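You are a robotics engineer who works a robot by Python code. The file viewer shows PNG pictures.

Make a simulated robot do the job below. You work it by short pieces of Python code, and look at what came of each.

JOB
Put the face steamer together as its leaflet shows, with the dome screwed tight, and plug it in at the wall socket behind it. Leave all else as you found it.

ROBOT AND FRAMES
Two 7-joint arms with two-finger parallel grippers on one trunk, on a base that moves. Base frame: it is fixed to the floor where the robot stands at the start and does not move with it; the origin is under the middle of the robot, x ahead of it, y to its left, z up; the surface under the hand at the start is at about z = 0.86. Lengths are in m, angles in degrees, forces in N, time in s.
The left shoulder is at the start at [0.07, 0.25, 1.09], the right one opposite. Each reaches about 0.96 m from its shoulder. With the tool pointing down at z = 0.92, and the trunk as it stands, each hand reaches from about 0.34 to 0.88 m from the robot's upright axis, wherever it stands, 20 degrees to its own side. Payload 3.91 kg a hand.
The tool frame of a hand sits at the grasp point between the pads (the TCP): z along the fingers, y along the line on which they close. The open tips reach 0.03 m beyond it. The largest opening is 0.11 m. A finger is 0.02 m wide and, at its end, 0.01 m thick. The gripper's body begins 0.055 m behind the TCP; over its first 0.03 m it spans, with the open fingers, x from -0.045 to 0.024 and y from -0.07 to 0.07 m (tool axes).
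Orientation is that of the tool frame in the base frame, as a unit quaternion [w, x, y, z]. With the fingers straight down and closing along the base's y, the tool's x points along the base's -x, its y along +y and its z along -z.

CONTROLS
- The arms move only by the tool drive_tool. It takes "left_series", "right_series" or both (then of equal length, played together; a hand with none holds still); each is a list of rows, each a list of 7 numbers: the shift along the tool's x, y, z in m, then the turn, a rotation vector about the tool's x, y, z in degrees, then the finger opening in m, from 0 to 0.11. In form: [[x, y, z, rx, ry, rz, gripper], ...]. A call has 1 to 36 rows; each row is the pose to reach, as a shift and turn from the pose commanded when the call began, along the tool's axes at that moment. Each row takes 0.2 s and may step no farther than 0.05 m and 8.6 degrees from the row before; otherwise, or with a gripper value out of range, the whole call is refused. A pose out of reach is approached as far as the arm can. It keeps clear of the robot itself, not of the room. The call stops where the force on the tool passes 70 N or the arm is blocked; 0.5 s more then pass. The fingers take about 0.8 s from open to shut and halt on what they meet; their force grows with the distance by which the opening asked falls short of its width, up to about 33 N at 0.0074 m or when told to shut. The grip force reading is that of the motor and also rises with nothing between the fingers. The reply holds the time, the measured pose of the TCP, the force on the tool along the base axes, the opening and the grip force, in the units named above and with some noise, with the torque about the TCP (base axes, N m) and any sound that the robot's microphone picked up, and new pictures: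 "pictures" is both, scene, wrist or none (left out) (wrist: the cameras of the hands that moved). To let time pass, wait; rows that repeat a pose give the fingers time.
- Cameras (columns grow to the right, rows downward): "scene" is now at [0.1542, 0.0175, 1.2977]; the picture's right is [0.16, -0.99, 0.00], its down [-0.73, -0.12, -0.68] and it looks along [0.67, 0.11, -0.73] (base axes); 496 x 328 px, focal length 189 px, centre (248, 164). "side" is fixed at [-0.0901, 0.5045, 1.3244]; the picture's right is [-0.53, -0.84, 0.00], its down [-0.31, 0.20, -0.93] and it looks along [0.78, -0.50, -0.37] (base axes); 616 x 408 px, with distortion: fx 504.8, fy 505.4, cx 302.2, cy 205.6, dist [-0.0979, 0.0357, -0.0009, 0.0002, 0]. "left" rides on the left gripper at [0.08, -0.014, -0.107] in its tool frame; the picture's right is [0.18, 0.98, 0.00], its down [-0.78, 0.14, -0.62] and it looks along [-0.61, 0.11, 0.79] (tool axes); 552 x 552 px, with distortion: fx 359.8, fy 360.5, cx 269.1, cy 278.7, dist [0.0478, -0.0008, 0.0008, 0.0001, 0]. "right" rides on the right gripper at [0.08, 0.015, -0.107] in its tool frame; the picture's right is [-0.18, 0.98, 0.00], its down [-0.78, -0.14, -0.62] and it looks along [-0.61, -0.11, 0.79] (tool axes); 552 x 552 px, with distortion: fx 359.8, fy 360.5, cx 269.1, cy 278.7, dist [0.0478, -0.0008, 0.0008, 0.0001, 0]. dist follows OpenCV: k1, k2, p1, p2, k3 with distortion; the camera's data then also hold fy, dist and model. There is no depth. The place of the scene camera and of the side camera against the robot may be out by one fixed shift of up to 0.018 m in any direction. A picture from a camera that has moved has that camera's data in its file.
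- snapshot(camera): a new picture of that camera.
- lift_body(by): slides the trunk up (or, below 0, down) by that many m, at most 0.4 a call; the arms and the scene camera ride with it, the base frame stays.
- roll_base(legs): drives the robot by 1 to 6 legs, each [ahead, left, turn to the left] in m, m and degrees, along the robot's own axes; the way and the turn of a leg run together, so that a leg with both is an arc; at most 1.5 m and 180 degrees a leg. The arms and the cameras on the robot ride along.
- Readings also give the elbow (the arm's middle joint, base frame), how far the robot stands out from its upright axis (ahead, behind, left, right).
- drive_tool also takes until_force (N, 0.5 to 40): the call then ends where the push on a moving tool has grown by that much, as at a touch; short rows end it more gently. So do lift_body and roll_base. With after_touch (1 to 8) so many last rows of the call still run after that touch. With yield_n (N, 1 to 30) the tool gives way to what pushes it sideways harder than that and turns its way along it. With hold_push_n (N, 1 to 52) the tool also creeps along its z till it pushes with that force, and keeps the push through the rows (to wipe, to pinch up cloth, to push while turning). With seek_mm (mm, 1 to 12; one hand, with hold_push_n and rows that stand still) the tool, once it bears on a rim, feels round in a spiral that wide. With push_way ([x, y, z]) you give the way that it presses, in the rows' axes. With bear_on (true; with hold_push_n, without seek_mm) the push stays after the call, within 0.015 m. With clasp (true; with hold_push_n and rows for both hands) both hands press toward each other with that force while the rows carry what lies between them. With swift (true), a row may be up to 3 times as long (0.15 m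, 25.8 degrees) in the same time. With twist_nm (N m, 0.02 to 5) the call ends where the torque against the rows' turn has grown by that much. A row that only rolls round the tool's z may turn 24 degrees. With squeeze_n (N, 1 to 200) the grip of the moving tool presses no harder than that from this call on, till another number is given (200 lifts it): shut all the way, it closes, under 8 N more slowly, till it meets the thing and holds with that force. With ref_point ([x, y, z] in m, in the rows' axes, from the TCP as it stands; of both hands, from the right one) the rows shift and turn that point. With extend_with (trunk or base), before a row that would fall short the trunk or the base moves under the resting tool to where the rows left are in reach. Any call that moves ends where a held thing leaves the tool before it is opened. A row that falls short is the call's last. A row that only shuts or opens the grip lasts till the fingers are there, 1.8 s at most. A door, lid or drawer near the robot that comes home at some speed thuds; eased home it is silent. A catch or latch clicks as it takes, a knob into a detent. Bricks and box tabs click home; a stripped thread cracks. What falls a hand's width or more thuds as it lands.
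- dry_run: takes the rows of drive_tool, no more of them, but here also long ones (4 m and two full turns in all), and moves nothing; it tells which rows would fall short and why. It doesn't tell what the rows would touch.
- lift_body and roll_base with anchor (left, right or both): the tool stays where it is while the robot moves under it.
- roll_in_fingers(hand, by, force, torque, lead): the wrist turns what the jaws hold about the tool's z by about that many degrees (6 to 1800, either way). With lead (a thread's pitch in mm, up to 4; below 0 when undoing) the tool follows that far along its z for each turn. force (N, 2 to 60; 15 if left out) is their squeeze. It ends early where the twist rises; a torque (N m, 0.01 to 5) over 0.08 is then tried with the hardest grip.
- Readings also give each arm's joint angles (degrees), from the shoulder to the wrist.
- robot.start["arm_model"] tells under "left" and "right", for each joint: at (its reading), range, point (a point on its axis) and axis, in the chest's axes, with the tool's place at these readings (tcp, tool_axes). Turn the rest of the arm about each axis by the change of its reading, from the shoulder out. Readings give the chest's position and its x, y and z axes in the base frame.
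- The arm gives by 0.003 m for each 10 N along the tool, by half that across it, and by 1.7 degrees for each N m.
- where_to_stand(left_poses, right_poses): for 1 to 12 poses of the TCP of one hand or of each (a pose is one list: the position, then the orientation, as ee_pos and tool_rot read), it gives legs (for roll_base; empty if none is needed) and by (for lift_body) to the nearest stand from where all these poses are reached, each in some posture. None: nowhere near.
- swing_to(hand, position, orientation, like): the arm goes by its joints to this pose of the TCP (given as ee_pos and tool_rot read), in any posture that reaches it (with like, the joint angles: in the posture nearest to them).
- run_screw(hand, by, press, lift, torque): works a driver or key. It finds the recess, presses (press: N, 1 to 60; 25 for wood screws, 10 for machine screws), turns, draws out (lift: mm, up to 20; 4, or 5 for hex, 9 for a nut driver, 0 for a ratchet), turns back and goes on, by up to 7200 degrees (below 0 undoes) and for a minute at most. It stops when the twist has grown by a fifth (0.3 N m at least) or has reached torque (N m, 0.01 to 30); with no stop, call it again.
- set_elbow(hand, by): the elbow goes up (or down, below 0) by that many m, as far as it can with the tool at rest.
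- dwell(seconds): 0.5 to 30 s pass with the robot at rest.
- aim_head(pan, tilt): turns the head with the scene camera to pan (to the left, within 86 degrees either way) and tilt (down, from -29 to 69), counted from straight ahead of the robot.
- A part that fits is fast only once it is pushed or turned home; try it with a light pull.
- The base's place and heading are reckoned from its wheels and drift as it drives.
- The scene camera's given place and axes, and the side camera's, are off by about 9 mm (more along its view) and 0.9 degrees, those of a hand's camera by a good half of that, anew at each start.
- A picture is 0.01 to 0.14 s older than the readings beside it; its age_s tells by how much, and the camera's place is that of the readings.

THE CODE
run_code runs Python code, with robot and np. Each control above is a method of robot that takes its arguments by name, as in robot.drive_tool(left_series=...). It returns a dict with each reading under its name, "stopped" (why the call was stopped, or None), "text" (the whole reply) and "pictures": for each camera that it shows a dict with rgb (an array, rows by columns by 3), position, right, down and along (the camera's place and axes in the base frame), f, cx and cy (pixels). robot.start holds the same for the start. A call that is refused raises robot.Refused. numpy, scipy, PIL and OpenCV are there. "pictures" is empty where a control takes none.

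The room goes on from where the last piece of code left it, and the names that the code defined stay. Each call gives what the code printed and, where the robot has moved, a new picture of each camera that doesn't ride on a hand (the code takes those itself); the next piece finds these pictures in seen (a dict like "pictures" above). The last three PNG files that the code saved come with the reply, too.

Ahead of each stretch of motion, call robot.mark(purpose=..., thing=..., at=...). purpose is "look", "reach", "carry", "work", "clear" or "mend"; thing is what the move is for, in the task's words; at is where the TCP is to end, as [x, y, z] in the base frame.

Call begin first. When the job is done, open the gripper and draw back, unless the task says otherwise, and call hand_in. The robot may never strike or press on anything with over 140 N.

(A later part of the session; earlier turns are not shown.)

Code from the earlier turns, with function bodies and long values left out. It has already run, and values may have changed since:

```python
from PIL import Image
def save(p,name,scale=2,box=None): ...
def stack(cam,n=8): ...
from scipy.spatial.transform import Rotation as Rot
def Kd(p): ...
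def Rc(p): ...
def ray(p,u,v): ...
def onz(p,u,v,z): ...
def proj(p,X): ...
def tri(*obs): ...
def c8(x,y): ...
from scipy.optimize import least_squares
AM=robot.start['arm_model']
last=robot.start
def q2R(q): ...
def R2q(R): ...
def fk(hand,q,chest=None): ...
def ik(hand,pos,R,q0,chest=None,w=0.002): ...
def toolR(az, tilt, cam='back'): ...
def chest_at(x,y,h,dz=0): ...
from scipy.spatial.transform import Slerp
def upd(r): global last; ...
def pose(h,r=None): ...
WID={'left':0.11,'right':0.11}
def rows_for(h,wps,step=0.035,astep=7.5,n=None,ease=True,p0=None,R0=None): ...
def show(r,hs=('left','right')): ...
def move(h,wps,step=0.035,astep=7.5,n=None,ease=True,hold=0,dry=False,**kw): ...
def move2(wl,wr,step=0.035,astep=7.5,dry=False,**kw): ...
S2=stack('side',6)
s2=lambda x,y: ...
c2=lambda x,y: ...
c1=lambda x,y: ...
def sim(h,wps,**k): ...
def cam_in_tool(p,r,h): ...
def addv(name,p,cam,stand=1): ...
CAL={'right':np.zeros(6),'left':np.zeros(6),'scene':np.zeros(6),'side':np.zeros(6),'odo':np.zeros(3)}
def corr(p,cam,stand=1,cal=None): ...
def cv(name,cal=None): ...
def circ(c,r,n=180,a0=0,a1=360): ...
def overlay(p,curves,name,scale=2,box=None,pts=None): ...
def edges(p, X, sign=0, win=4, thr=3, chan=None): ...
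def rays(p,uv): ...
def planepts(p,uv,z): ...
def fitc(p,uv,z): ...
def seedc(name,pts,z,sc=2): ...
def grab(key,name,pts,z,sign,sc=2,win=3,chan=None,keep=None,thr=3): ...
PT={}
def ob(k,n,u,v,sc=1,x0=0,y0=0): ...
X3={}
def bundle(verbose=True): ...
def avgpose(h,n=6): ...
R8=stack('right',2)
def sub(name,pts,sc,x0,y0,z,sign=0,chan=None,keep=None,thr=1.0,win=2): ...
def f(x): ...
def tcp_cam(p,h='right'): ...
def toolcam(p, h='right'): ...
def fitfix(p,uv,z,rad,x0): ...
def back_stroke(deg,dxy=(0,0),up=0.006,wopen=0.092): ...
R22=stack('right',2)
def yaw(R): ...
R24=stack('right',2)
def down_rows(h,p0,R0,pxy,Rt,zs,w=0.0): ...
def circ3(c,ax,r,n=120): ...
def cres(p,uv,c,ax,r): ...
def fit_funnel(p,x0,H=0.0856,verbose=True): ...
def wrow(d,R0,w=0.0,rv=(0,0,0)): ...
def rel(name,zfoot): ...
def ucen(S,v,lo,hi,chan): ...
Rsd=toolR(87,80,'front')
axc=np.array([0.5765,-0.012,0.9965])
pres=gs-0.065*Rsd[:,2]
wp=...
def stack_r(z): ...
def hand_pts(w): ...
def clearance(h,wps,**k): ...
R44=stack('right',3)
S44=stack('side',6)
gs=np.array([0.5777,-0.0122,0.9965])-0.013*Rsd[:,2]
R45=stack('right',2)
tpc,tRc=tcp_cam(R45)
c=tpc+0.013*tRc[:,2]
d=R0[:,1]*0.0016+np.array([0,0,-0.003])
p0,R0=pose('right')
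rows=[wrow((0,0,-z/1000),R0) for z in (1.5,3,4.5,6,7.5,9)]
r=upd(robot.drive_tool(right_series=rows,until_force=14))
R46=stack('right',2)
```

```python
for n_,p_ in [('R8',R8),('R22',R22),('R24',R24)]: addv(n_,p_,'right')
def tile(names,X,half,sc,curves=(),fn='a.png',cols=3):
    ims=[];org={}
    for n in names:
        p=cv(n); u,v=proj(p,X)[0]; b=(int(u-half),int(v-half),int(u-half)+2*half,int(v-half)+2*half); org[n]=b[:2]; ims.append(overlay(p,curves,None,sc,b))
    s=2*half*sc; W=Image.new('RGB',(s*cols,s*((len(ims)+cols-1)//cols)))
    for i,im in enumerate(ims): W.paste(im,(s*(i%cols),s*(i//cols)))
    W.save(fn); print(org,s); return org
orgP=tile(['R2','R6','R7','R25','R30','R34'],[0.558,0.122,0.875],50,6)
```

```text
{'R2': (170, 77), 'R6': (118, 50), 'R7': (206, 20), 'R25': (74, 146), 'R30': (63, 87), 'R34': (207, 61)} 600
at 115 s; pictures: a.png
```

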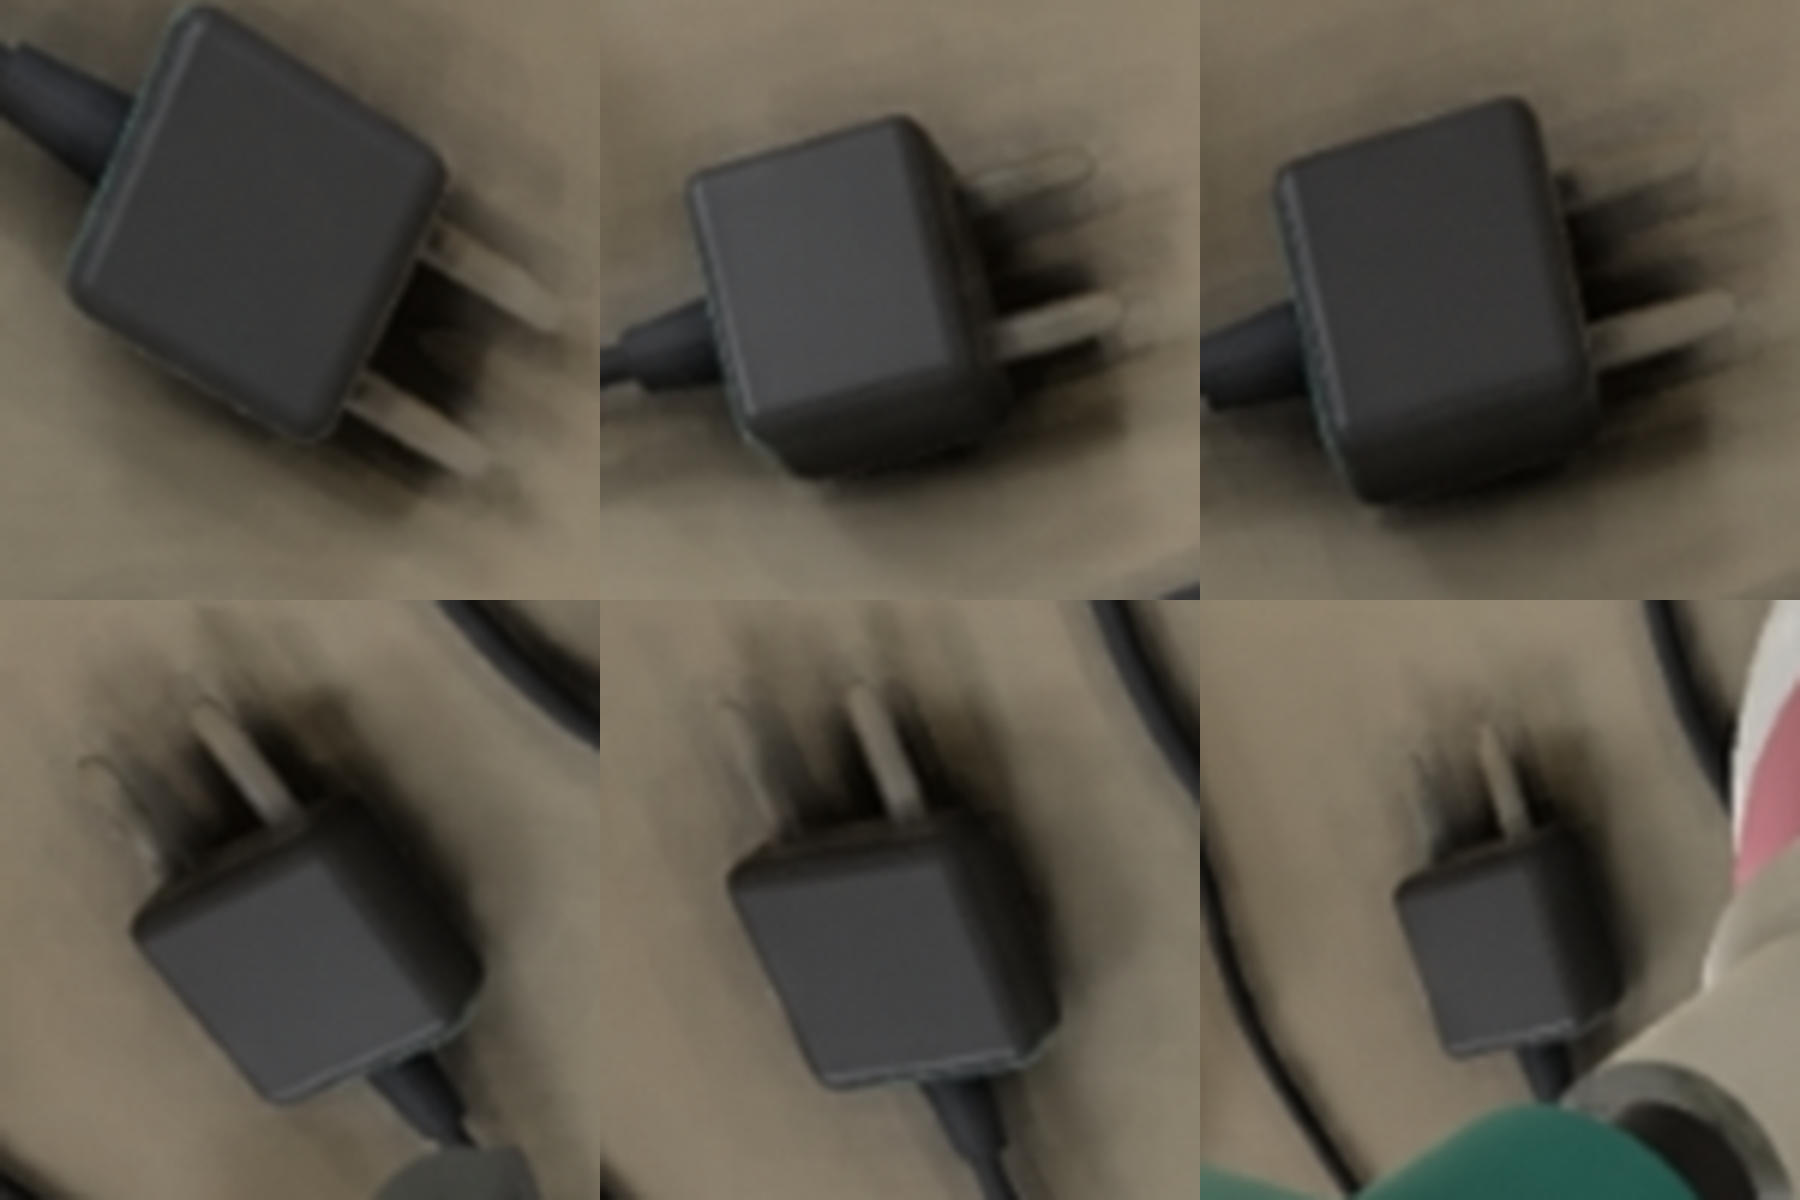

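```python
def tp_(n,i,pts): return (np.array(pts,float)-[600*(i%3),600*(i//3)])/6+orgP[n]
SIL={'R2':tp_('R2',0,[(260,35),(350,90),(420,138),(428,235),(385,315),(345,392),(255,420),(170,368),(100,322),(85,222),(145,80),(168,35)]),
'R6':tp_('R6',1,[(720,161),(800,135),(870,116),(690,225),(702,290),(725,385),(935,148),(955,182),(830,477),(900,465),(775,460)]),
'R7':tp_('R7',2,[(1310,152),(1400,122),(1490,97),(1278,220),(1293,295),(1328,425),(1545,145),(1390,502),(1480,483)]),
'R25':tp_('R25',3,[(150,968),(200,1028),(250,1085),(310,1094),(360,1074),(155,895),(465,1015)]),
'R30':tp_('R30',4,[(738,918),(775,995),(808,1068),(860,1089),(910,1082),(1005,1072),(750,853),(1045,1045)]),
'R34':tp_('R34',5,[(1402,930),(1422,990),(1440,1040),(1475,1056),(1510,1048),(1412,872)])}
PIN={'R2':{'Rtip':(486,468),'Ltip':(558,323),'Rroot':(352,388),'Lroot':(425,237)},'R6':{'Rtip':(1126,308),'Ltip':(1097,160),'Rroot':(998,345)},'R7':{'Rtip':(1737,303)},'R25':{'Rtip':(197,703),'Ltip':(86,760),'Rroot':(290,822)},'R30':{'Rtip':(856,684),'Ltip':(728,703),'Rroot':(907,818)},'R34':{'Rtip':(1488,730),'Rroot':(1516,838)}}
idx={n:i for i,n in enumerate(['R2','R6','R7','R25','R30','R34'])}
for k in ['Rtip','Ltip','Rroot']:
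    print(k,tri(*[(cv(n),*tp_(n,idx[n],[PIN[n][k]])[0]) for n in PIN if k in PIN[n]]))
def boxres(p,uv,c,R,dims,rho=0.003):
    o=(p['position']-c)@R; D=rays(p,uv)@R; D/=np.linalg.norm(D,axis=1)[:,None]; h=np.array(dims)/2-rho
    def sd(t): q=np.abs(o+D*t[:,None])-h; return np.linalg.norm(np.maximum(q,0),axis=1)+np.minimum(q.max(1),0)
    t0=-(D@o); a=t0-0.04;b=t0+0.04
    for i in range(30):
        m1=a+(b-a)*0.382;m2=a+(b-a)*0.618; s=sd(m1)<sd(m2); b=np.where(s,m2,b); a=np.where(s,a,m1)
    return (sd((a+b)/2)-rho)/t0*p['f']
def f(x):
    R=Rot.from_euler('z',x[3]).as_matrix(); r=[]
    for n in SIL:
        p=dict(cv(n)); p['position']=p['position']+x[8+3*idx[n]:11+3*idx[n]]
        r+=list(boxres(p,SIL[n],x[:3],R,x[4:7])/0.4)
        for k,uv in PIN[n].items():
            X=x[:3]+R@np.array([x[4]/2+(x[7] if 'tip' in k else 0),0.0095*(1 if k[0]=='L' else -1),0]); r+=list((proj(p,X)[0]-tp_(n,idx[n],[uv])[0])/0.8)
    return np.r_[r,x[8:]/0.001]
s=least_squares(f,np.r_[0.552,0.122,0.873,0.14,0.03,0.035,0.025,0.019,np.zeros(18)],loss='soft_l1',x_scale=0.002,diff_step=None); PL=s.x[:8]; print(PL,np.degrees(PL[3]),np.std(s.fun)); print(s.x[8:].reshape(-1,3))
```

```text
Rtip (array([0.5862, 0.1216, 0.8708]), [0.0003, 0.001, 0.0006, 0.0014, 0.0012, 0.0009])
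Ltip (array([0.5835, 0.14  , 0.8721]), [0.0008, 0.0012, 0.0009, 0.0007])
Rroot (array([0.5684, 0.1188, 0.8711]), [0.0006, 0.0015, 0.0007, 0.0016, 0.0005])
[0.5495 0.1251 0.8703 0.166  0.0335 0.0353 0.0204 0.0189] 9.510794948122335 0.7220972189386228
[[-0.0001  0.0002 -0.0004]
 [ 0.0002  0.0007  0.0001]
 [ 0.0001  0.0006  0.0002]
 [-0.     -0.0014 -0.    ]
 [-0.0003 -0.0011 -0.0003]
 [ 0.      0.0003  0.0004]]
at 115 s; pictures: none, as the robot has not moved
```

```python
print('table back edge',[onz(cv('R3'),u/2,v/2,0.86) for u,v in [(716,5),(790,410)]],[onz(cv('R10'),u/2,v/2,0.86) for u,v in [(822,5),(807,490)]],[onz(cv('R11'),u/2,v/2,0.86) for u,v in [(904,5),(857,575)]])
HD=9.3; nw=np.array([np.cos(np.radians(HD)),np.sin(np.radians(HD)),0]); Rp=toolR(HD,30,'back')
sock=(X3['holeL']+X3['holeR'])/2; print('socket',sock)
gpl=np.array([0.5495,0.1251,0.894])-0.0113*nw; tins=sock-0.028*nw+[0,0,0.0237]
def armclear(q,chest=None):
    pts=fk('right',q,chest)[2]; out=[]
    for a,b,rad in [(pts[1],pts[3],0.06),(pts[3],pts[4],0.052),(pts[4],pts[5],0.048)]:
        X=a+np.linspace(0,1,25)[:,None]*(b-a); rr=np.linalg.norm(X[:,:2]-axc[:2],axis=1); zz=np.linspace(0.86,1.121,80)
        out.append(np.sqrt(np.clip(rr[:,None]-stack_r(zz)[None],0,None)**2+(X[:,2:3]-zz[None])**2).min()-rad)
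    return round(min(out),3)
def ikel(pos,R,zel,q0,chest):
    rng=np.array(AM['right']['range'])
    def f(q):
        p,Rt,pts=fk('right',q,chest); return np.r_[(p-pos)*100,Rot.from_matrix(Rt@R.T).as_rotvec()*20,(pts[3][2]-zel)*10]
    return least_squares(f,np.clip(q0,rng[:,0]+1,rng[:,1]-1),bounds=(rng[:,0],rng[:,1])).x
for dz,zel in [(0,1.1),(0,1.25),(0,1.33),(0.1,1.35),(0.2,1.25),(0.2,1.4),(0.3,1.33)]:
    ch=chest_at(0,0.2224,0,dz); q=ikel(gpl,Rp,zel,[100,35,-90,115,-70,60,-90],ch); out=[q.round(0),fk('right',q,ch)[2][3].round(2),armclear(q,ch)]
    for k in np.linspace(0,1,9)[1:]:
        q,e,ea=ik('right',gpl+(tins-gpl)*[k,k,min(1,3*k)],Rp,q,ch)
        if k in (0.5,0.75,1): out+=[armclear(q,ch)]
    print(dz,zel,out,q.round(0),fk('right',q,ch)[2][3].round(2),round(e,4))
```

```text
table back edge [array([0.7978, 0.4038, 0.86  ]), array([0.8198, 0.2657, 0.86  ])] [array([0.8401, 0.148 , 0.86  ]), array([0.8601, 0.0236, 0.86  ])] [array([0.8412, 0.1487, 0.86  ]), array([0.8614, 0.023 , 0.86  ])]
socket [0.8452 0.1539 1.0095]
0 1.1 [array([  92.,   38.,  -98.,  124., -122.,   78.,  -98.]), array([ 0.4 , -0.26,  1.1 ]), np.float64(0.048), np.float64(0.014), np.float64(0.006), np.float64(-0.009)] [  99.   16.  -89.   63. -102.   73. -141.] [ 0.46 -0.12  1.15] 0.0
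0 1.25 [array([ 119.,   29., -127.,  124., -116.,   56.,  -85.]), array([ 0.39, -0.21,  1.25]), np.float64(0.038), np.float64(0.048), np.float64(0.047), np.float64(0.044)] [ 111.   14. -114.   63.  -81.   60. -140.] [ 0.44 -0.1   1.23] 0.0
0 1.33 [array([ 131.,   17., -142.,  124., -115.,   40.,  -75.]), array([ 0.37, -0.13,  1.33]), np.float64(0.051), np.float64(0.056), np.float64(0.058), np.float64(0.057)] [ 117.   11. -126.   63.  -70.   54. -142.] [ 0.43 -0.09  1.26] 0.0
0.1 1.35 [array([ 117.,   15., -145.,  121., -133.,   43.,  -62.]), array([ 0.43, -0.12,  1.35]), np.float64(0.04), np.float64(0.06), np.float64(0.07), np.float64(0.078)] [ 111.   10. -131.   65.  -75.   45. -136.] [ 0.45 -0.08  1.32] 0.0
0.2 1.25 [array([  85.,   29., -123.,  113., -144.,   60.,  -81.]), array([ 0.43, -0.21,  1.25]), np.float64(0.026), np.float64(0.053), np.float64(0.06), np.float64(0.069)] [  92.   15. -111.   64. -101.   51. -132.] [ 0.47 -0.11  1.3 ] 0.0
0.2 1.4 [array([ 103.,   13., -147.,  113., -145.,   45.,  -55.]), array([ 0.46, -0.11,  1.36]), np.float64(0.034), np.float64(0.06), np.float64(0.077), np.float64(0.093)] [ 104.    8. -135.   64.  -80.   37. -131.] [ 0.46 -0.07  1.37] 0.0
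0.3 1.33 [array([  83.,   19., -138.,  102., -153.,   50.,  -65.]), array([ 0.45, -0.14,  1.33]), np.float64(0.028), np.float64(0.06), np.float64(0.077), np.float64(0.095)] [  91.    8. -129.   57.  -93.   36. -129.] [ 0.47 -0.07  1.38] 0.0
at 115 s; pictures: none, as the robot has not moved
```

```python
HD=9.3; Rp=toolR(HD,33,'back'); t=np.radians(33)
hz=0.03*np.cos(t)+0.01*np.sin(t); fx=0.03*np.sin(t)+0.01*np.cos(t); print(hz,fx)
gpl=np.array([0.5495,0.1251,0.863+hz])-(0.029-0.01675)*nw; prep=gpl-0.06*Rp[:,2]; print(gpl,prep)
p0,R0=pose('right'); mid=Slerp([0,1],Rot.from_matrix([R0,Rp])); print('turn',np.degrees(Rot.from_matrix(Rp@R0.T).magnitude()))
WID['right']=0.068
wp=[(p0-0.06*R0[:,2],R0,0.068),((0.51,-0.11,1.01),mid(0.3).as_matrix(),0.06),((0.455,-0.03,1.0),mid(0.7).as_matrix(),0.06),((0.465,0.085,0.985),Rp,0.06),(prep,Rp,0.06)]
sim('right',wp,astep=8); print(clearance('right',wp,astep=8))
q=last['right_joint angles']; out=[]
for row in rows_for('right',wp,astep=8):
    q,e,ea=ik('right',p0+R0@np.array(row[:3]),R0@Rot.from_rotvec(np.radians(row[3:6])).as_matrix(),q); out.append(float(armclear(q)))
print(out)
move('right',wp,astep=8,dry=True)
```

```text
0.030606507388512994 0.024725876729905054
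[0.5374 0.1231 0.8936] [0.5052 0.1178 0.9439]
turn 139.43372184213396
[ 0.577 -0.049  1.004] [ 59.  65. -60.  96. -24.  62. -82.] elb [ 0.23  -0.385  1.02 ] wr [ 0.569 -0.237  1.034] 0.0 0.0
[ 0.571 -0.091  1.009] [ 60.  68. -59.  93. -26.  69. -85.] elb [ 0.218 -0.393  1.031] wr [ 0.569 -0.276  1.05 ] 0.0 0.0
[ 0.549 -0.103  1.01 ] [ 62.  70. -59.  95. -33.  75. -91.] elb [ 0.209 -0.399  1.044] wr [ 0.558 -0.28   1.079] 0.0 0.0
[ 0.52  -0.109  1.01 ] [ 64.  73. -58. 100. -40.  78. -97.] elb [ 0.194 -0.406  1.057] wr [ 0.535 -0.272  1.107] 0.0 0.0
[ 0.5   -0.107  1.01 ] [  66.   74.  -58.  106.  -49.   80. -102.] elb [ 0.186 -0.41   1.066] wr [ 0.514 -0.251  1.133] 0.0 0.0
[ 0.48  -0.092  1.008] [  68.   75.  -57.  113.  -58.   80. -104.] elb [ 0.184 -0.411  1.071] wr [ 0.487 -0.213  1.153] 0.0 0.0
[ 0.464 -0.066  1.005] [  70.   74.  -58.  121.  -68.   80. -104.] elb [ 0.194 -0.408  1.073] wr [ 0.456 -0.164  1.167] 0.0 0.0
[ 0.455 -0.037  1.001] [  73.   70.  -59.  128.  -79.   82. -103.] elb [ 0.219 -0.399  1.071] wr [ 0.429 -0.112  1.174] 0.0 0.0
[ 0.456 -0.003  0.997] [  76.   63.  -61.  133.  -92.   86. -102.] elb [ 0.259 -0.379  1.068] wr [ 0.406 -0.056  1.173] 0.0 0.0
[0.459 0.04  0.993] [  79.   54.  -66.  137. -105.   91. -100.] elb [ 0.315 -0.343  1.066] wr [0.384 0.008 1.165] 0.0 0.0
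[0.464 0.082 0.986] [  81.   45.  -73.  138. -118.   97. -101.] elb [ 0.363 -0.297  1.067] wr [0.364 0.065 1.146] 0.0 0.0
[0.495 0.112 0.954] [  79.   40.  -77.  133. -125.   94. -102.] elb [ 0.383 -0.27   1.049] wr [0.393 0.095 1.113] 0.0 0.0
[0.505 0.118 0.944] [  78.   39.  -78.  131. -127.   93. -103.] elb [ 0.387 -0.264  1.043] wr [0.403 0.101 1.103] 0.0 0.0
[0.011, 0.029, 0.036, 0.035, 0.036, 0.038, 0.042, 0.047, 0.049, 0.047, 0.046, 0.042, 0.031, 0.021, 0.02, 0.028, 0.044, 0.056, 0.053, 0.053, 0.057, 0.052, 0.045, 0.044]
[0.141, 0.167, 0.171, 0.17, 0.168, 0.164, 0.158, 0.152, 0.143, 0.131, 0.119, 0.107, 0.097, 0.089, 0.084, 0.081, 0.082, 0.086, 0.095, 0.101, 0.103, 0.092, 0.078, 0.073]
24 every row is in reach
at 115 s; pictures: scene, side
```

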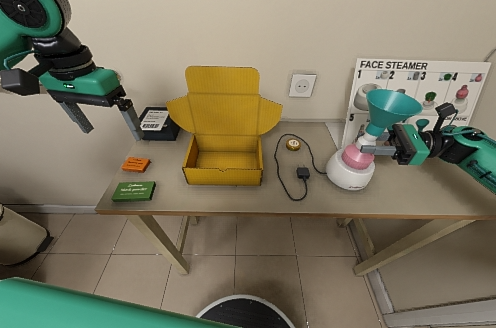

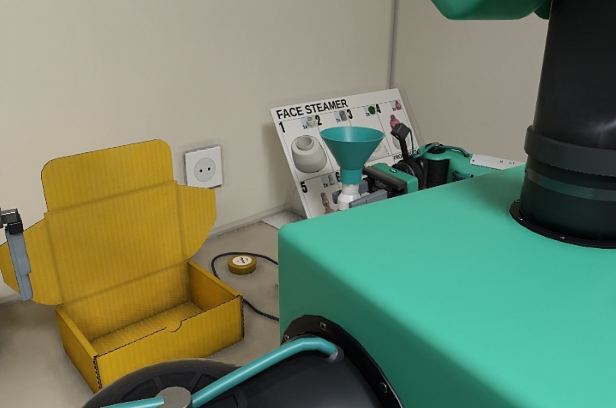

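```python
wp=[(p0-0.06*R0[:,2],R0,0.068),((0.505,-0.112,1.005),mid(0.3).as_matrix(),0.06),((0.443,-0.03,0.99),mid(0.7).as_matrix(),0.06),((0.467,0.085,0.978),Rp,0.06),(prep,Rp,0.06)]
print(min(clearance('right',wp,astep=8)[1:]))
rows=[[0,0,0,0,0,0,0.068]]+rows_for('right',wp,astep=8)
print(robot.dry_run(right_series=rows)['text'])
robot.mark(purpose='clear',thing='white neck',at=[float(a) for a in wp[0][0]])
r=upd(robot.drive_tool(right_series=[[0,0,0,0,0,0,0.068]]+rows_for('right',wp[:1],step=0.025))); show(r,('right',))
R47=stack('right',2); addv('R47',R47,'right'); save(R47,'a.png',2)
if r['stopped'] is None and 'pop' not in r['text']:
    robot.mark(purpose='reach',thing='plug',at=[float(a) for a in prep])
    r=move('right',wp[1:],astep=8)
    R48=stack('right',3); addv('R48',R48,'right'); print(tcp_cam(R48)[0],prep)
    def plug_curves(c,R):
        L_,W_,H_=PL[4:7]/2; cs=[]; k=np.linspace(-1,1,9)[:,None]
        for sa in (-1,1):
            for sb in (-1,1):
                cs+=[np.array([0,sa*W_,sb*H_])+k*[L_,0,0],np.array([sa*L_,0,sb*H_])+k*[0,W_,0]]
            cs.append(np.array([L_+0.0095,sa*0.0095,0])+k*[0.0095,0,0])
        return [c+X@R.T for X in cs]
    overlay(cv('R48'),plug_curves(PL[:3],Rot.from_euler('z',PL[3]).as_matrix()),'c.png',2)
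```

```text
0.029
every row is in reach
t 116.6 stopped None
right pos [0.5753, -0.0865, 1.0105] rot [-0.445, 0.555, 0.527, 0.465] F [1.2, -1.0, -0.1] M [0.0, -0.01, 0.01] w 0.0678 g 0.0 q [58.0, 68.6, -57.9, 94.4, -23.1, 65.9, -82.4] elb [0.2092, -0.3932, 1.0276]
  > right joints allow a turn about the tool's z of: [270.0, -120.0]
  > stops so far: 1
t 121.6 stopped None
right pos [0.505, 0.1202, 0.9406] rot [0.282, -0.079, 0.956, 0.024] F [-0.2, -0.2, 0.1] M [-0.02, 0.0, -0.02] w 0.0602 g 0.0 q [75.5, 38.5, -76.2, 131.3, -128.2, 94.4, -103.1] elb [0.3858, -0.2595, 1.0338]
  > right joints allow a turn about the tool's z of: [290.0, -110.0]
  > stops so far: 1
[0.5057 0.1206 0.9417] [0.5052 0.1178 0.9439]
at 122 s; pictures: scene, side, a.png, c.png
```

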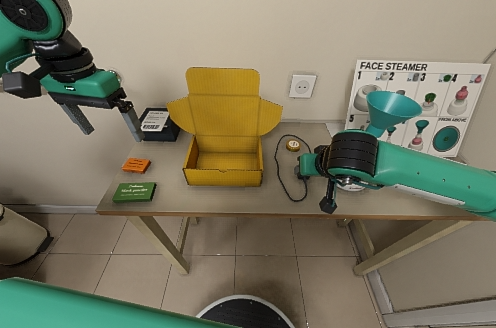

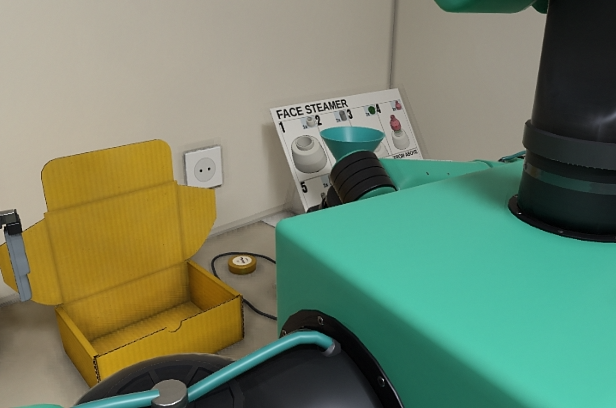

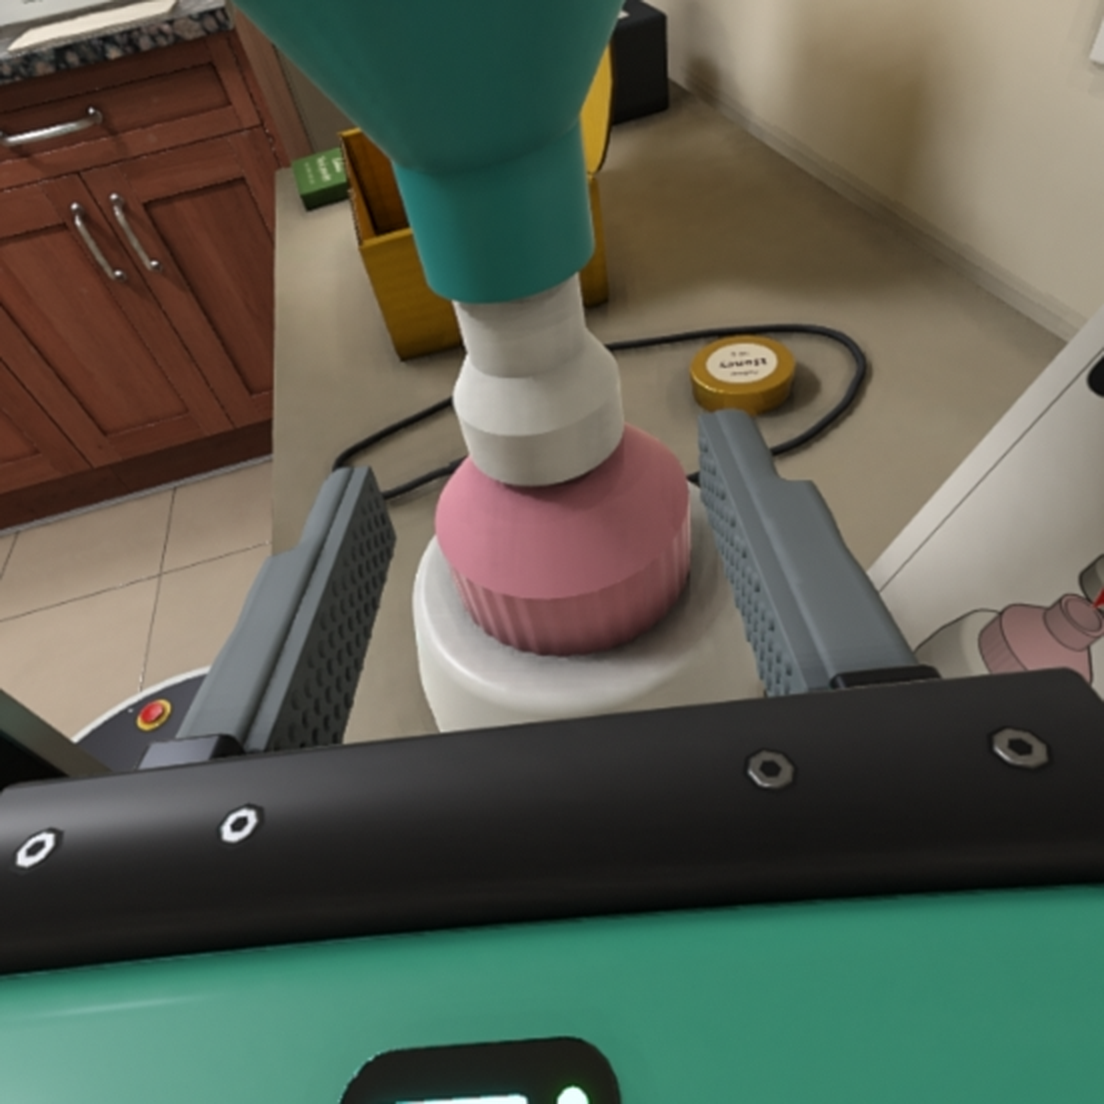

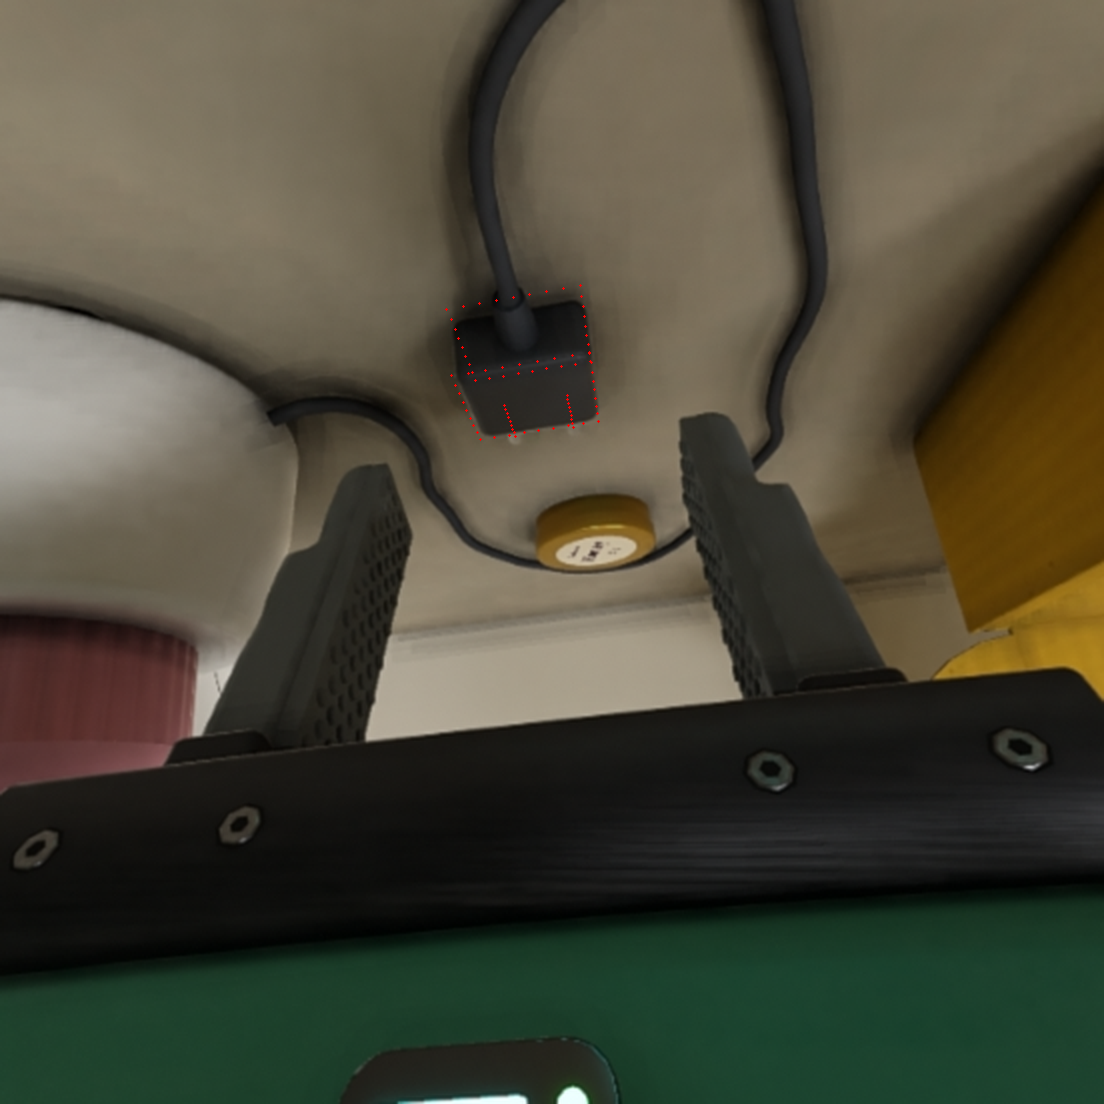

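```python
tpc,tRc=tcp_cam(R48); pa=(tpc+pose('right')[0])/2
robot.mark(purpose='reach',thing='plug',at=[float(a) for a in gpl])
g2=gpl+[0,0,0.0008]
rows=rows_for('right',[(g2-0.025*Rp[:,2],Rp,0.056),(g2,Rp,0.048)],step=0.015,p0=pa,R0=tRc)
r=upd(robot.drive_tool(right_series=rows)); WID['right']=0.048; show(r,('right',))
R49=stack('right',3); addv('R49',R49,'right'); R49s=last; print(tcp_cam(R49)[0],g2)
overlay(cv('R49'),plug_curves(PL[:3],Rot.from_euler('z',PL[3]).as_matrix()),'c.png',5,(170,150,370,350))
```

```text
t 123.5 stopped None
right pos [0.5381, 0.1229, 0.8955] rot [0.284, -0.076, 0.955, 0.021] F [-0.3, -0.2, 0.4] M [-0.02, -0.02, -0.04] w 0.0483 g 0.0 q [71.9, 38.1, -79.7, 125.5, -134.5, 88.7, -105.5] elb [0.3823, -0.2613, 1.0132]
  > right joints allow a turn about the tool's z of: [310.0, -110.0]
  > stops so far: 1
[0.5378 0.1227 0.8945] [0.5374 0.1231 0.8944]
at 124 s; pictures: scene, side, c.png
```

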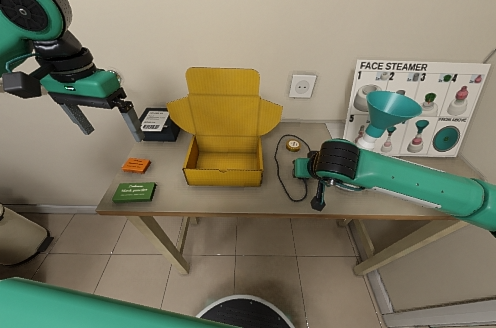

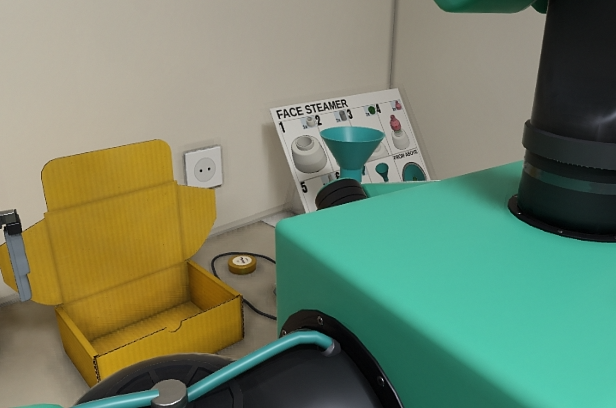

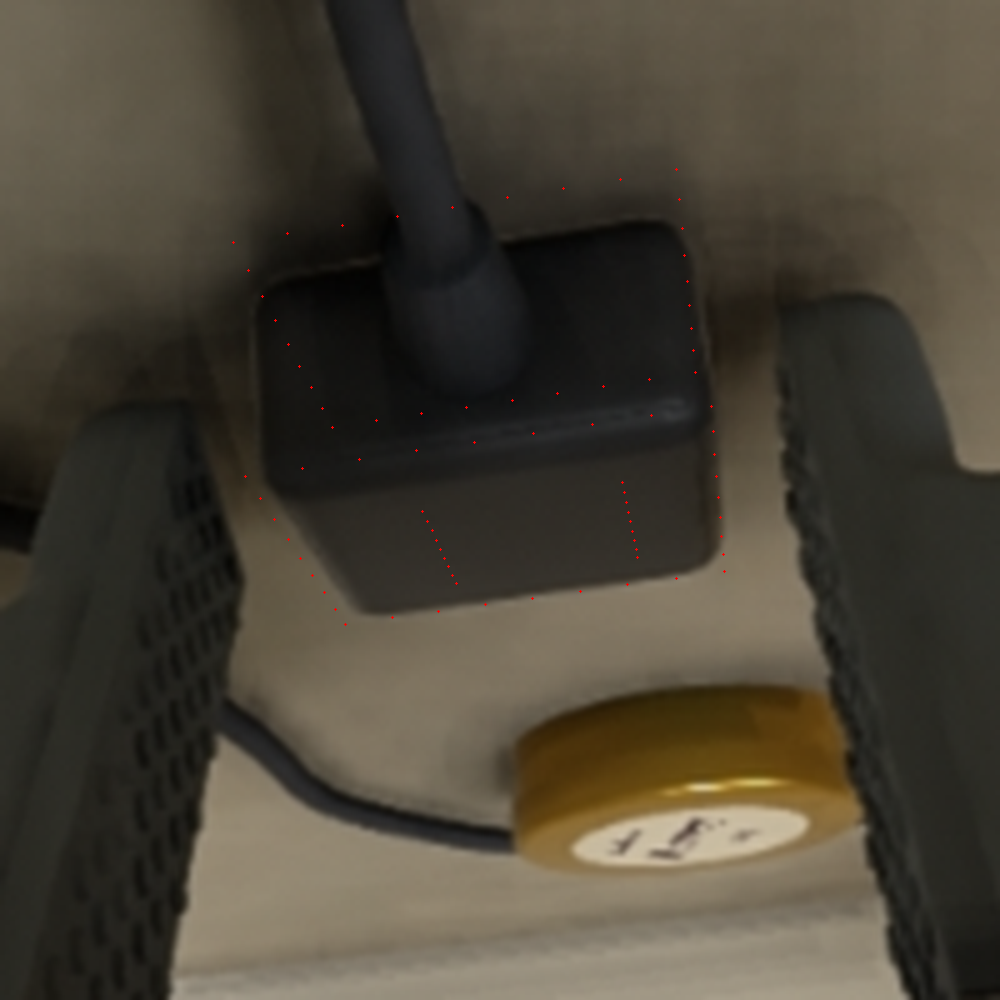

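```python
r=upd(robot.drive_tool(right_series=[[0,0.0005,0,0,0,0,0.0]])); WID['right']=0.0; show(r,('right',))
R50=stack('right',3); addv('R50',R50,'right'); R50s=last
lift=np.array([0.565,0.1275,1.034]); wp=[((0.541,0.1235,0.94),Rp,0),(lift,Rp,0)]
p0,R0=pose('right'); q=last['right_joint angles']; out=[]
for row in rows_for('right',wp):
    q,e,ea=ik('right',p0+R0@np.array(row[:3]),R0@Rot.from_rotvec(np.radians(row[3:6])).as_matrix(),q); out.append(float(armclear(q)))
print(out,clearance('right',wp))
W=Image.new('RGB',(1600,800)); W.paste(overlay(R49,[],None,5,(190,160,350,320)),(0,0)); W.paste(overlay(R50,[],None,5,(190,160,350,320)),(800,0)); W.save('c.png')
```

```text
t 124.2 stopped None
right pos [0.5363, 0.1223, 0.8946] rot [0.283, -0.077, 0.956, 0.022] F [-0.1, -0.2, -0.5] M [-0.03, 0.02, -0.02] w 0.0346 g 33.1 q [72.0, 38.0, -79.7, 125.6, -134.3, 88.9, -105.5] elb [0.3823, -0.2613, 1.0132]
  > right joints allow a turn about the tool's z of: [310.0, -110.0]
  > stops so far: 1
[0.062, 0.044, 0.032, 0.029, 0.029] [0.044, 0.043, 0.022, 0.016, 0.017]
at 124 s; pictures: scene, side, c.png
```

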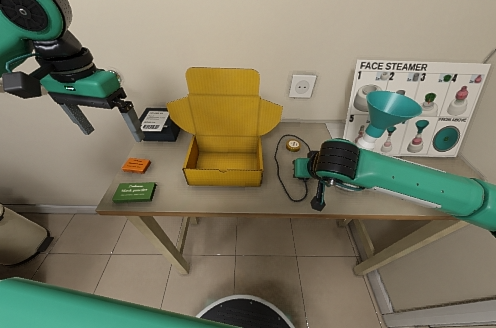

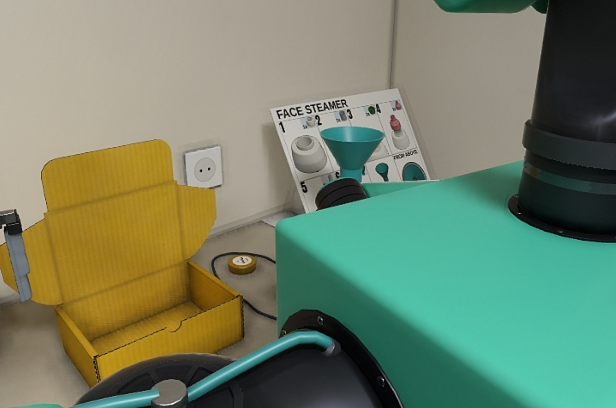

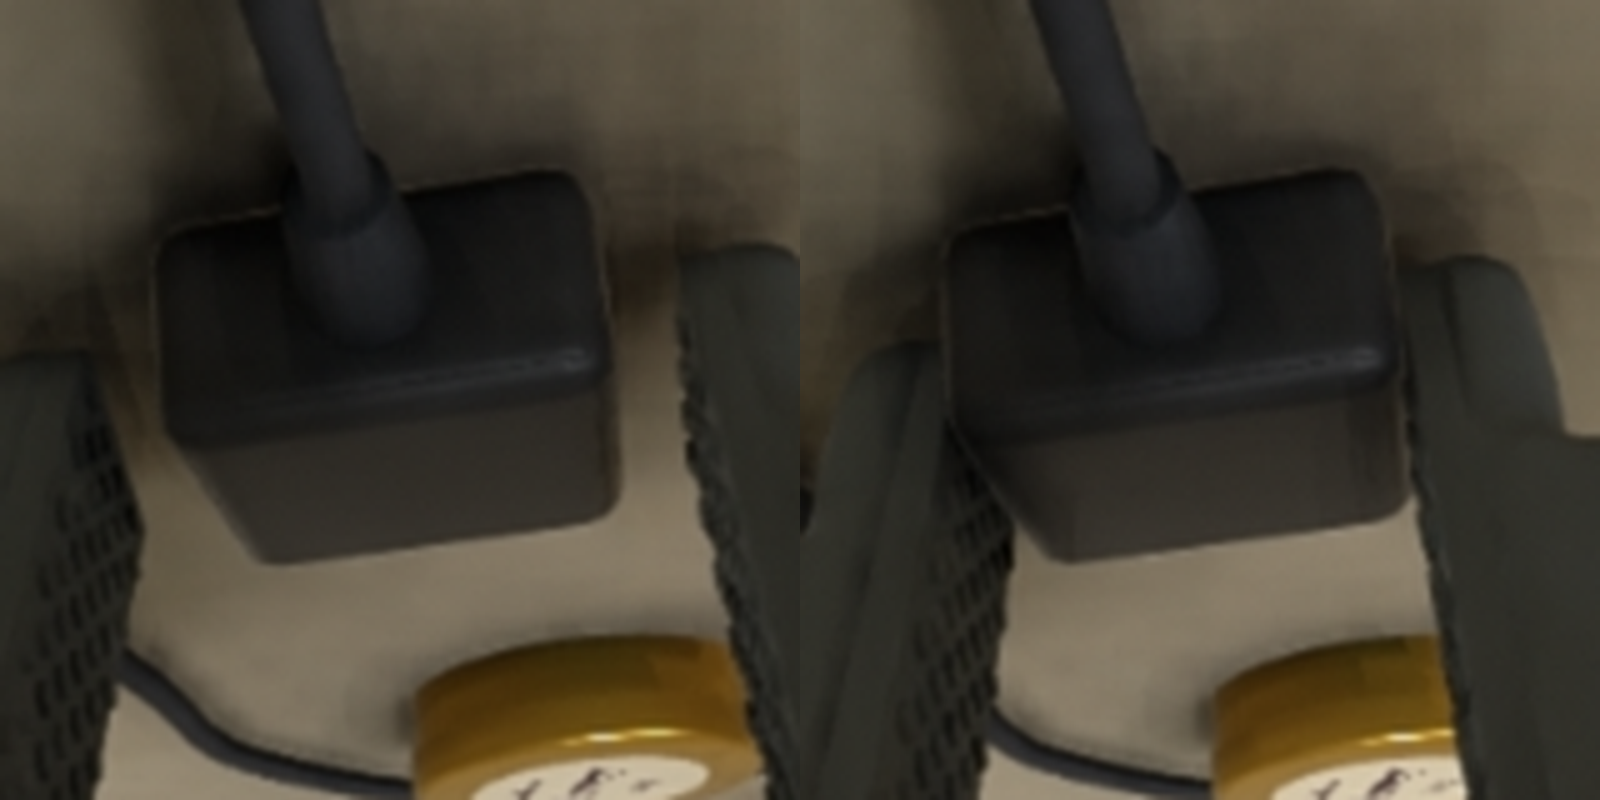

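```python
lift=np.array([0.54,0.146,1.04]); wp=[((0.538,0.13,0.94),Rp,0),(lift,Rp,0)]
q=last['right_joint angles']; out=[]
for row in rows_for('right',wp):
    q,e,ea=ik('right',p0+R0@np.array(row[:3]),R0@Rot.from_rotvec(np.radians(row[3:6])).as_matrix(),q); out.append(float(armclear(q)))
print(out,clearance('right',wp),fk('right',q)[2][3])
for zel in (1.15,1.22,1.28,1.34,1.40):
    q=ikel(lift,Rp,zel,q,None); q2=q; o=[]
    for k in np.linspace(0,1,9)[1:]:
        q2,e,ea=ik('right',lift+(tins-lift)*k,Rp,q2); o.append(float(armclear(q2)))
    print(zel,q.round(0),fk('right',q)[2][3].round(2),armclear(q),o,q2.round(0),fk('right',q2)[2][3].round(2))
```

```text
[0.063, 0.046, 0.038, 0.038, 0.04] [0.047, 0.051, 0.038, 0.037, 0.038] [ 0.4177 -0.2239  1.0892]
1.15 [  96.   34.  -82.  122. -112.   90. -103.] [ 0.41 -0.24  1.15] 0.057 [0.038, 0.022, 0.01, 0.002, -0.003, -0.007, -0.014, -0.02] [  93.   17.  -83.   65. -111.   73. -139.] [ 0.46 -0.13  1.14]
1.22 [ 109.   35.  -96.  122. -107.   79.  -99.] [ 0.39 -0.24  1.22] 0.078 [0.06, 0.045, 0.035, 0.03, 0.028, 0.026, 0.02, 0.012] [ 100.   17.  -96.   65. -102.   66. -137.] [ 0.45 -0.13  1.18]
1.28 [ 120.   33. -108.  122. -103.   70.  -96.] [ 0.37 -0.23  1.28] 0.095 [0.076, 0.061, 0.05, 0.043, 0.04, 0.038, 0.037, 0.034] [ 106.   16. -107.   65.  -93.   60. -137.] [ 0.45 -0.12  1.21]
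1.34 [ 131.   28. -120.  122.  -99.   59.  -94.] [ 0.35 -0.2   1.34] 0.107 [0.088, 0.072, 0.061, 0.054, 0.051, 0.049, 0.048, 0.046] [ 111.   14. -117.   65.  -85.   55. -137.] [ 0.44 -0.11  1.24]
1.4 [ 142.   21. -133.  122.  -93.   46.  -92.] [ 0.32 -0.16  1.4 ] 0.113 [0.094, 0.078, 0.068, 0.061, 0.059, 0.059, 0.058, 0.057] [ 116.   11. -126.   65.  -76.   49. -138.] [ 0.43 -0.09  1.27]
at 124 s; pictures: none, as the robot has not moved
```

```python
robot.mark(purpose='carry',thing='plug',at=[float(a) for a in lift])
r=move('right',wp,step=0.028)
if r['stopped'] is None:
    r=upd(robot.set_elbow(hand='right',by=round(1.38-r['right_elbow'][2],3))); show(r,('right',)); print('clear',armclear(r['right_joint angles']))
R51=stack('right',4); addv('R51',R51,'right'); print(tcp_cam(R51)[0]); save(R51,'c.png',2)
```

```text
t 126.4 stopped None
right pos [0.5398, 0.1458, 1.042] rot [0.283, -0.077, 0.956, 0.021] F [0.2, 0.1, -1.1] M [-0.01, 0.04, -0.03] w 0.0346 g 33.0 q [85.9, 32.1, -70.0, 122.5, -116.6, 99.7, -106.4] elb [0.4154, -0.223, 1.0935]
  > right joints allow a turn about the tool's z of: [290.0, -70.0]
  > stops so far: 1
t 128.5 stopped None
right pos [0.5395, 0.1466, 1.0409] rot [0.284, -0.079, 0.955, 0.024] F [0.6, 0.2, -0.8] M [0.0, 0.0, -0.02] w 0.0346 g 33.3 q [139.3, 24.0, -128.8, 122.5, -94.5, 50.0, -93.0] elb [0.3218, -0.1724, 1.3814]
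  > stops so far: 1
clear 0.116
[0.5391 0.1471 1.0428]
at 128 s; pictures: scene, side, c.png
```

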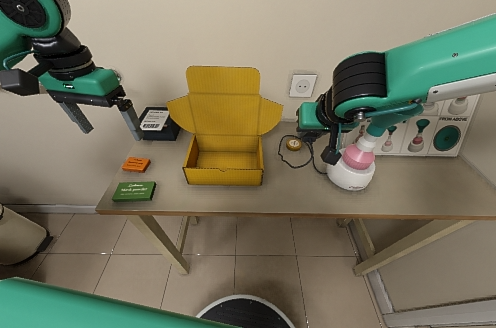

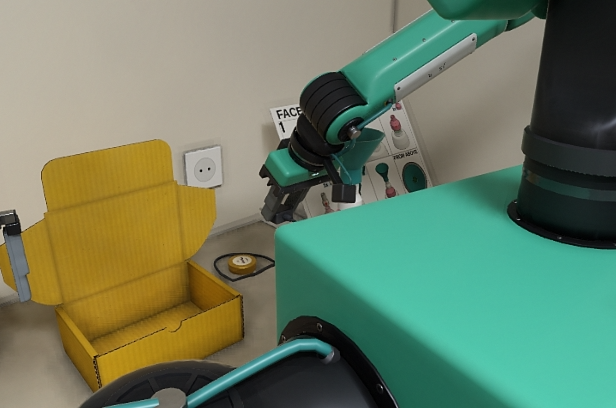

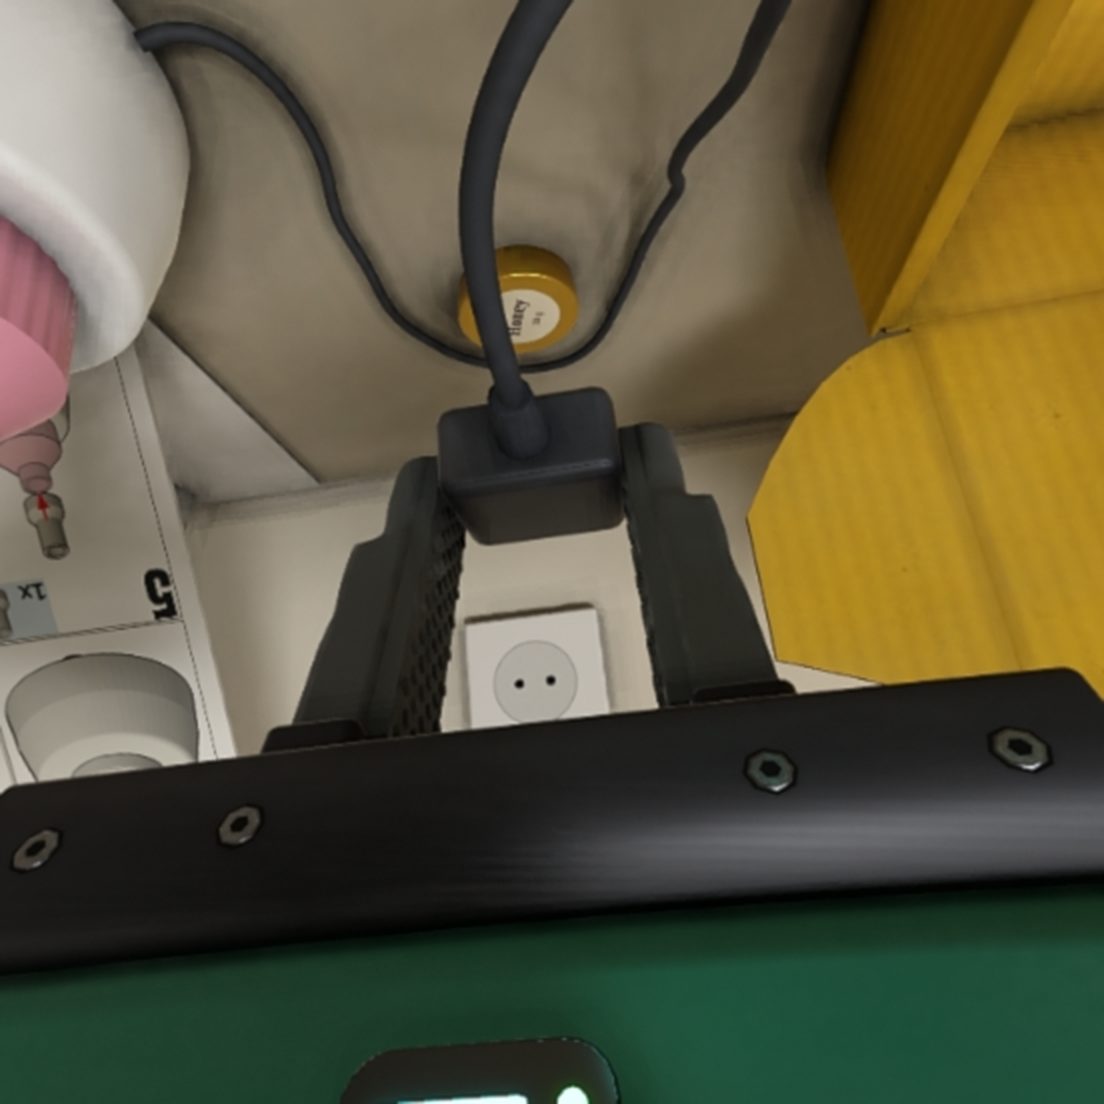

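```python
def blob(p,u,v,rad=4):
    g=p['rgb'].astype(float).mean(2); u0,v0=u,v
    for i in range(3):
        yy,xx=np.mgrid[0:g.shape[0],0:g.shape[1]]; d=np.hypot(xx+0.5-u0,yy+0.5-v0); bg=np.median(g[(d>rad)&(d<rad+1.5)]); w=np.clip(bg*0.85-g,0,None)*(d<=rad)
        u0=(w*(xx+0.5)).sum()/w.sum(); v0=(w*(yy+0.5)).sum()/w.sum()
    return u0,v0
PT['holeR']['R51']=blob(R51,519/2,684/2); PT['holeL']['R51']=blob(R51,551/2,680/2); ob('flap_top','R51',776,660,2)
for k in ('holeL','holeR'):
    PT[k]['S2']=blob(S2,*PT[k]['S2'],3); print(k,PT[k])
bundle(False); print(X3['holeL'],X3['holeR'],X3['flap_top'],CAL['right'])
st1=np.array([0.665,0.145,1.042])
print(clearance('right',[(st1,Rp,0)]))
robot.mark(purpose='carry',thing='plug',at=[float(a) for a in st1])
r=move('right',[(st1,Rp,0)],step=0.025); print('clear',armclear(r['right_joint angles']))
R52=stack('right',4); addv('R52',R52,'right'); print(tcp_cam(R52)[0]); save(R52,'c.png',2)
```

```text
holeL {'S2': (np.float64(201.01765785500726), np.float64(170.7755691068944)), 'C2': (301.6, 80.8), 'C1': (241.2, 74.6), 'R51': (np.float64(275.4432492107808), np.float64(340.225999525556))}
holeR {'S2': (np.float64(209.01853068734394), np.float64(168.97098830332502)), 'C2': (306.8, 80.9), 'C1': (246.5, 74.8), 'R51': (np.float64(259.74492221154884), np.float64(341.9954396458669))}
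base_o [ 0.5745 -0.0128  0.9417  0.0339]
base_i [ 0.5744 -0.0131  0.9434  0.0285]
cup_o [0.7295 0.2832 0.9178 0.0281]
bask_o [0.7764 0.0722 0.8814 0.0283]
bask_i [0.7764 0.0723 0.8819 0.0215]
fun_o [ 0.5518 -0.1907  0.9466  0.0558]
[0.8409 0.1639 1.0118] [0.8444 0.1451 1.0115] [0.6289 0.2209 1.0497] [-0.0012  0.      0.0004  0.0106  0.006  -0.007 ]
[0.037, 0.028, 0.023, 0.02, 0.021]
t 130.0 stopped None
right pos [0.6663, 0.1433, 1.0425] rot [0.284, -0.079, 0.955, 0.024] F [0.6, 0.0, -1.5] M [0.0, -0.02, 0.02] w 0.0346 g 32.6 q [128.2, 22.7, -126.3, 100.8, -89.9, 50.4, -112.0] elb [0.3715, -0.168, 1.3313]
  > right joints allow a turn about the tool's z of: [290.0, -60.0]
  > stops so far: 1
clear 0.063
[0.6665 0.1428 1.0413]
at 130 s; pictures: scene, side, c.png
```

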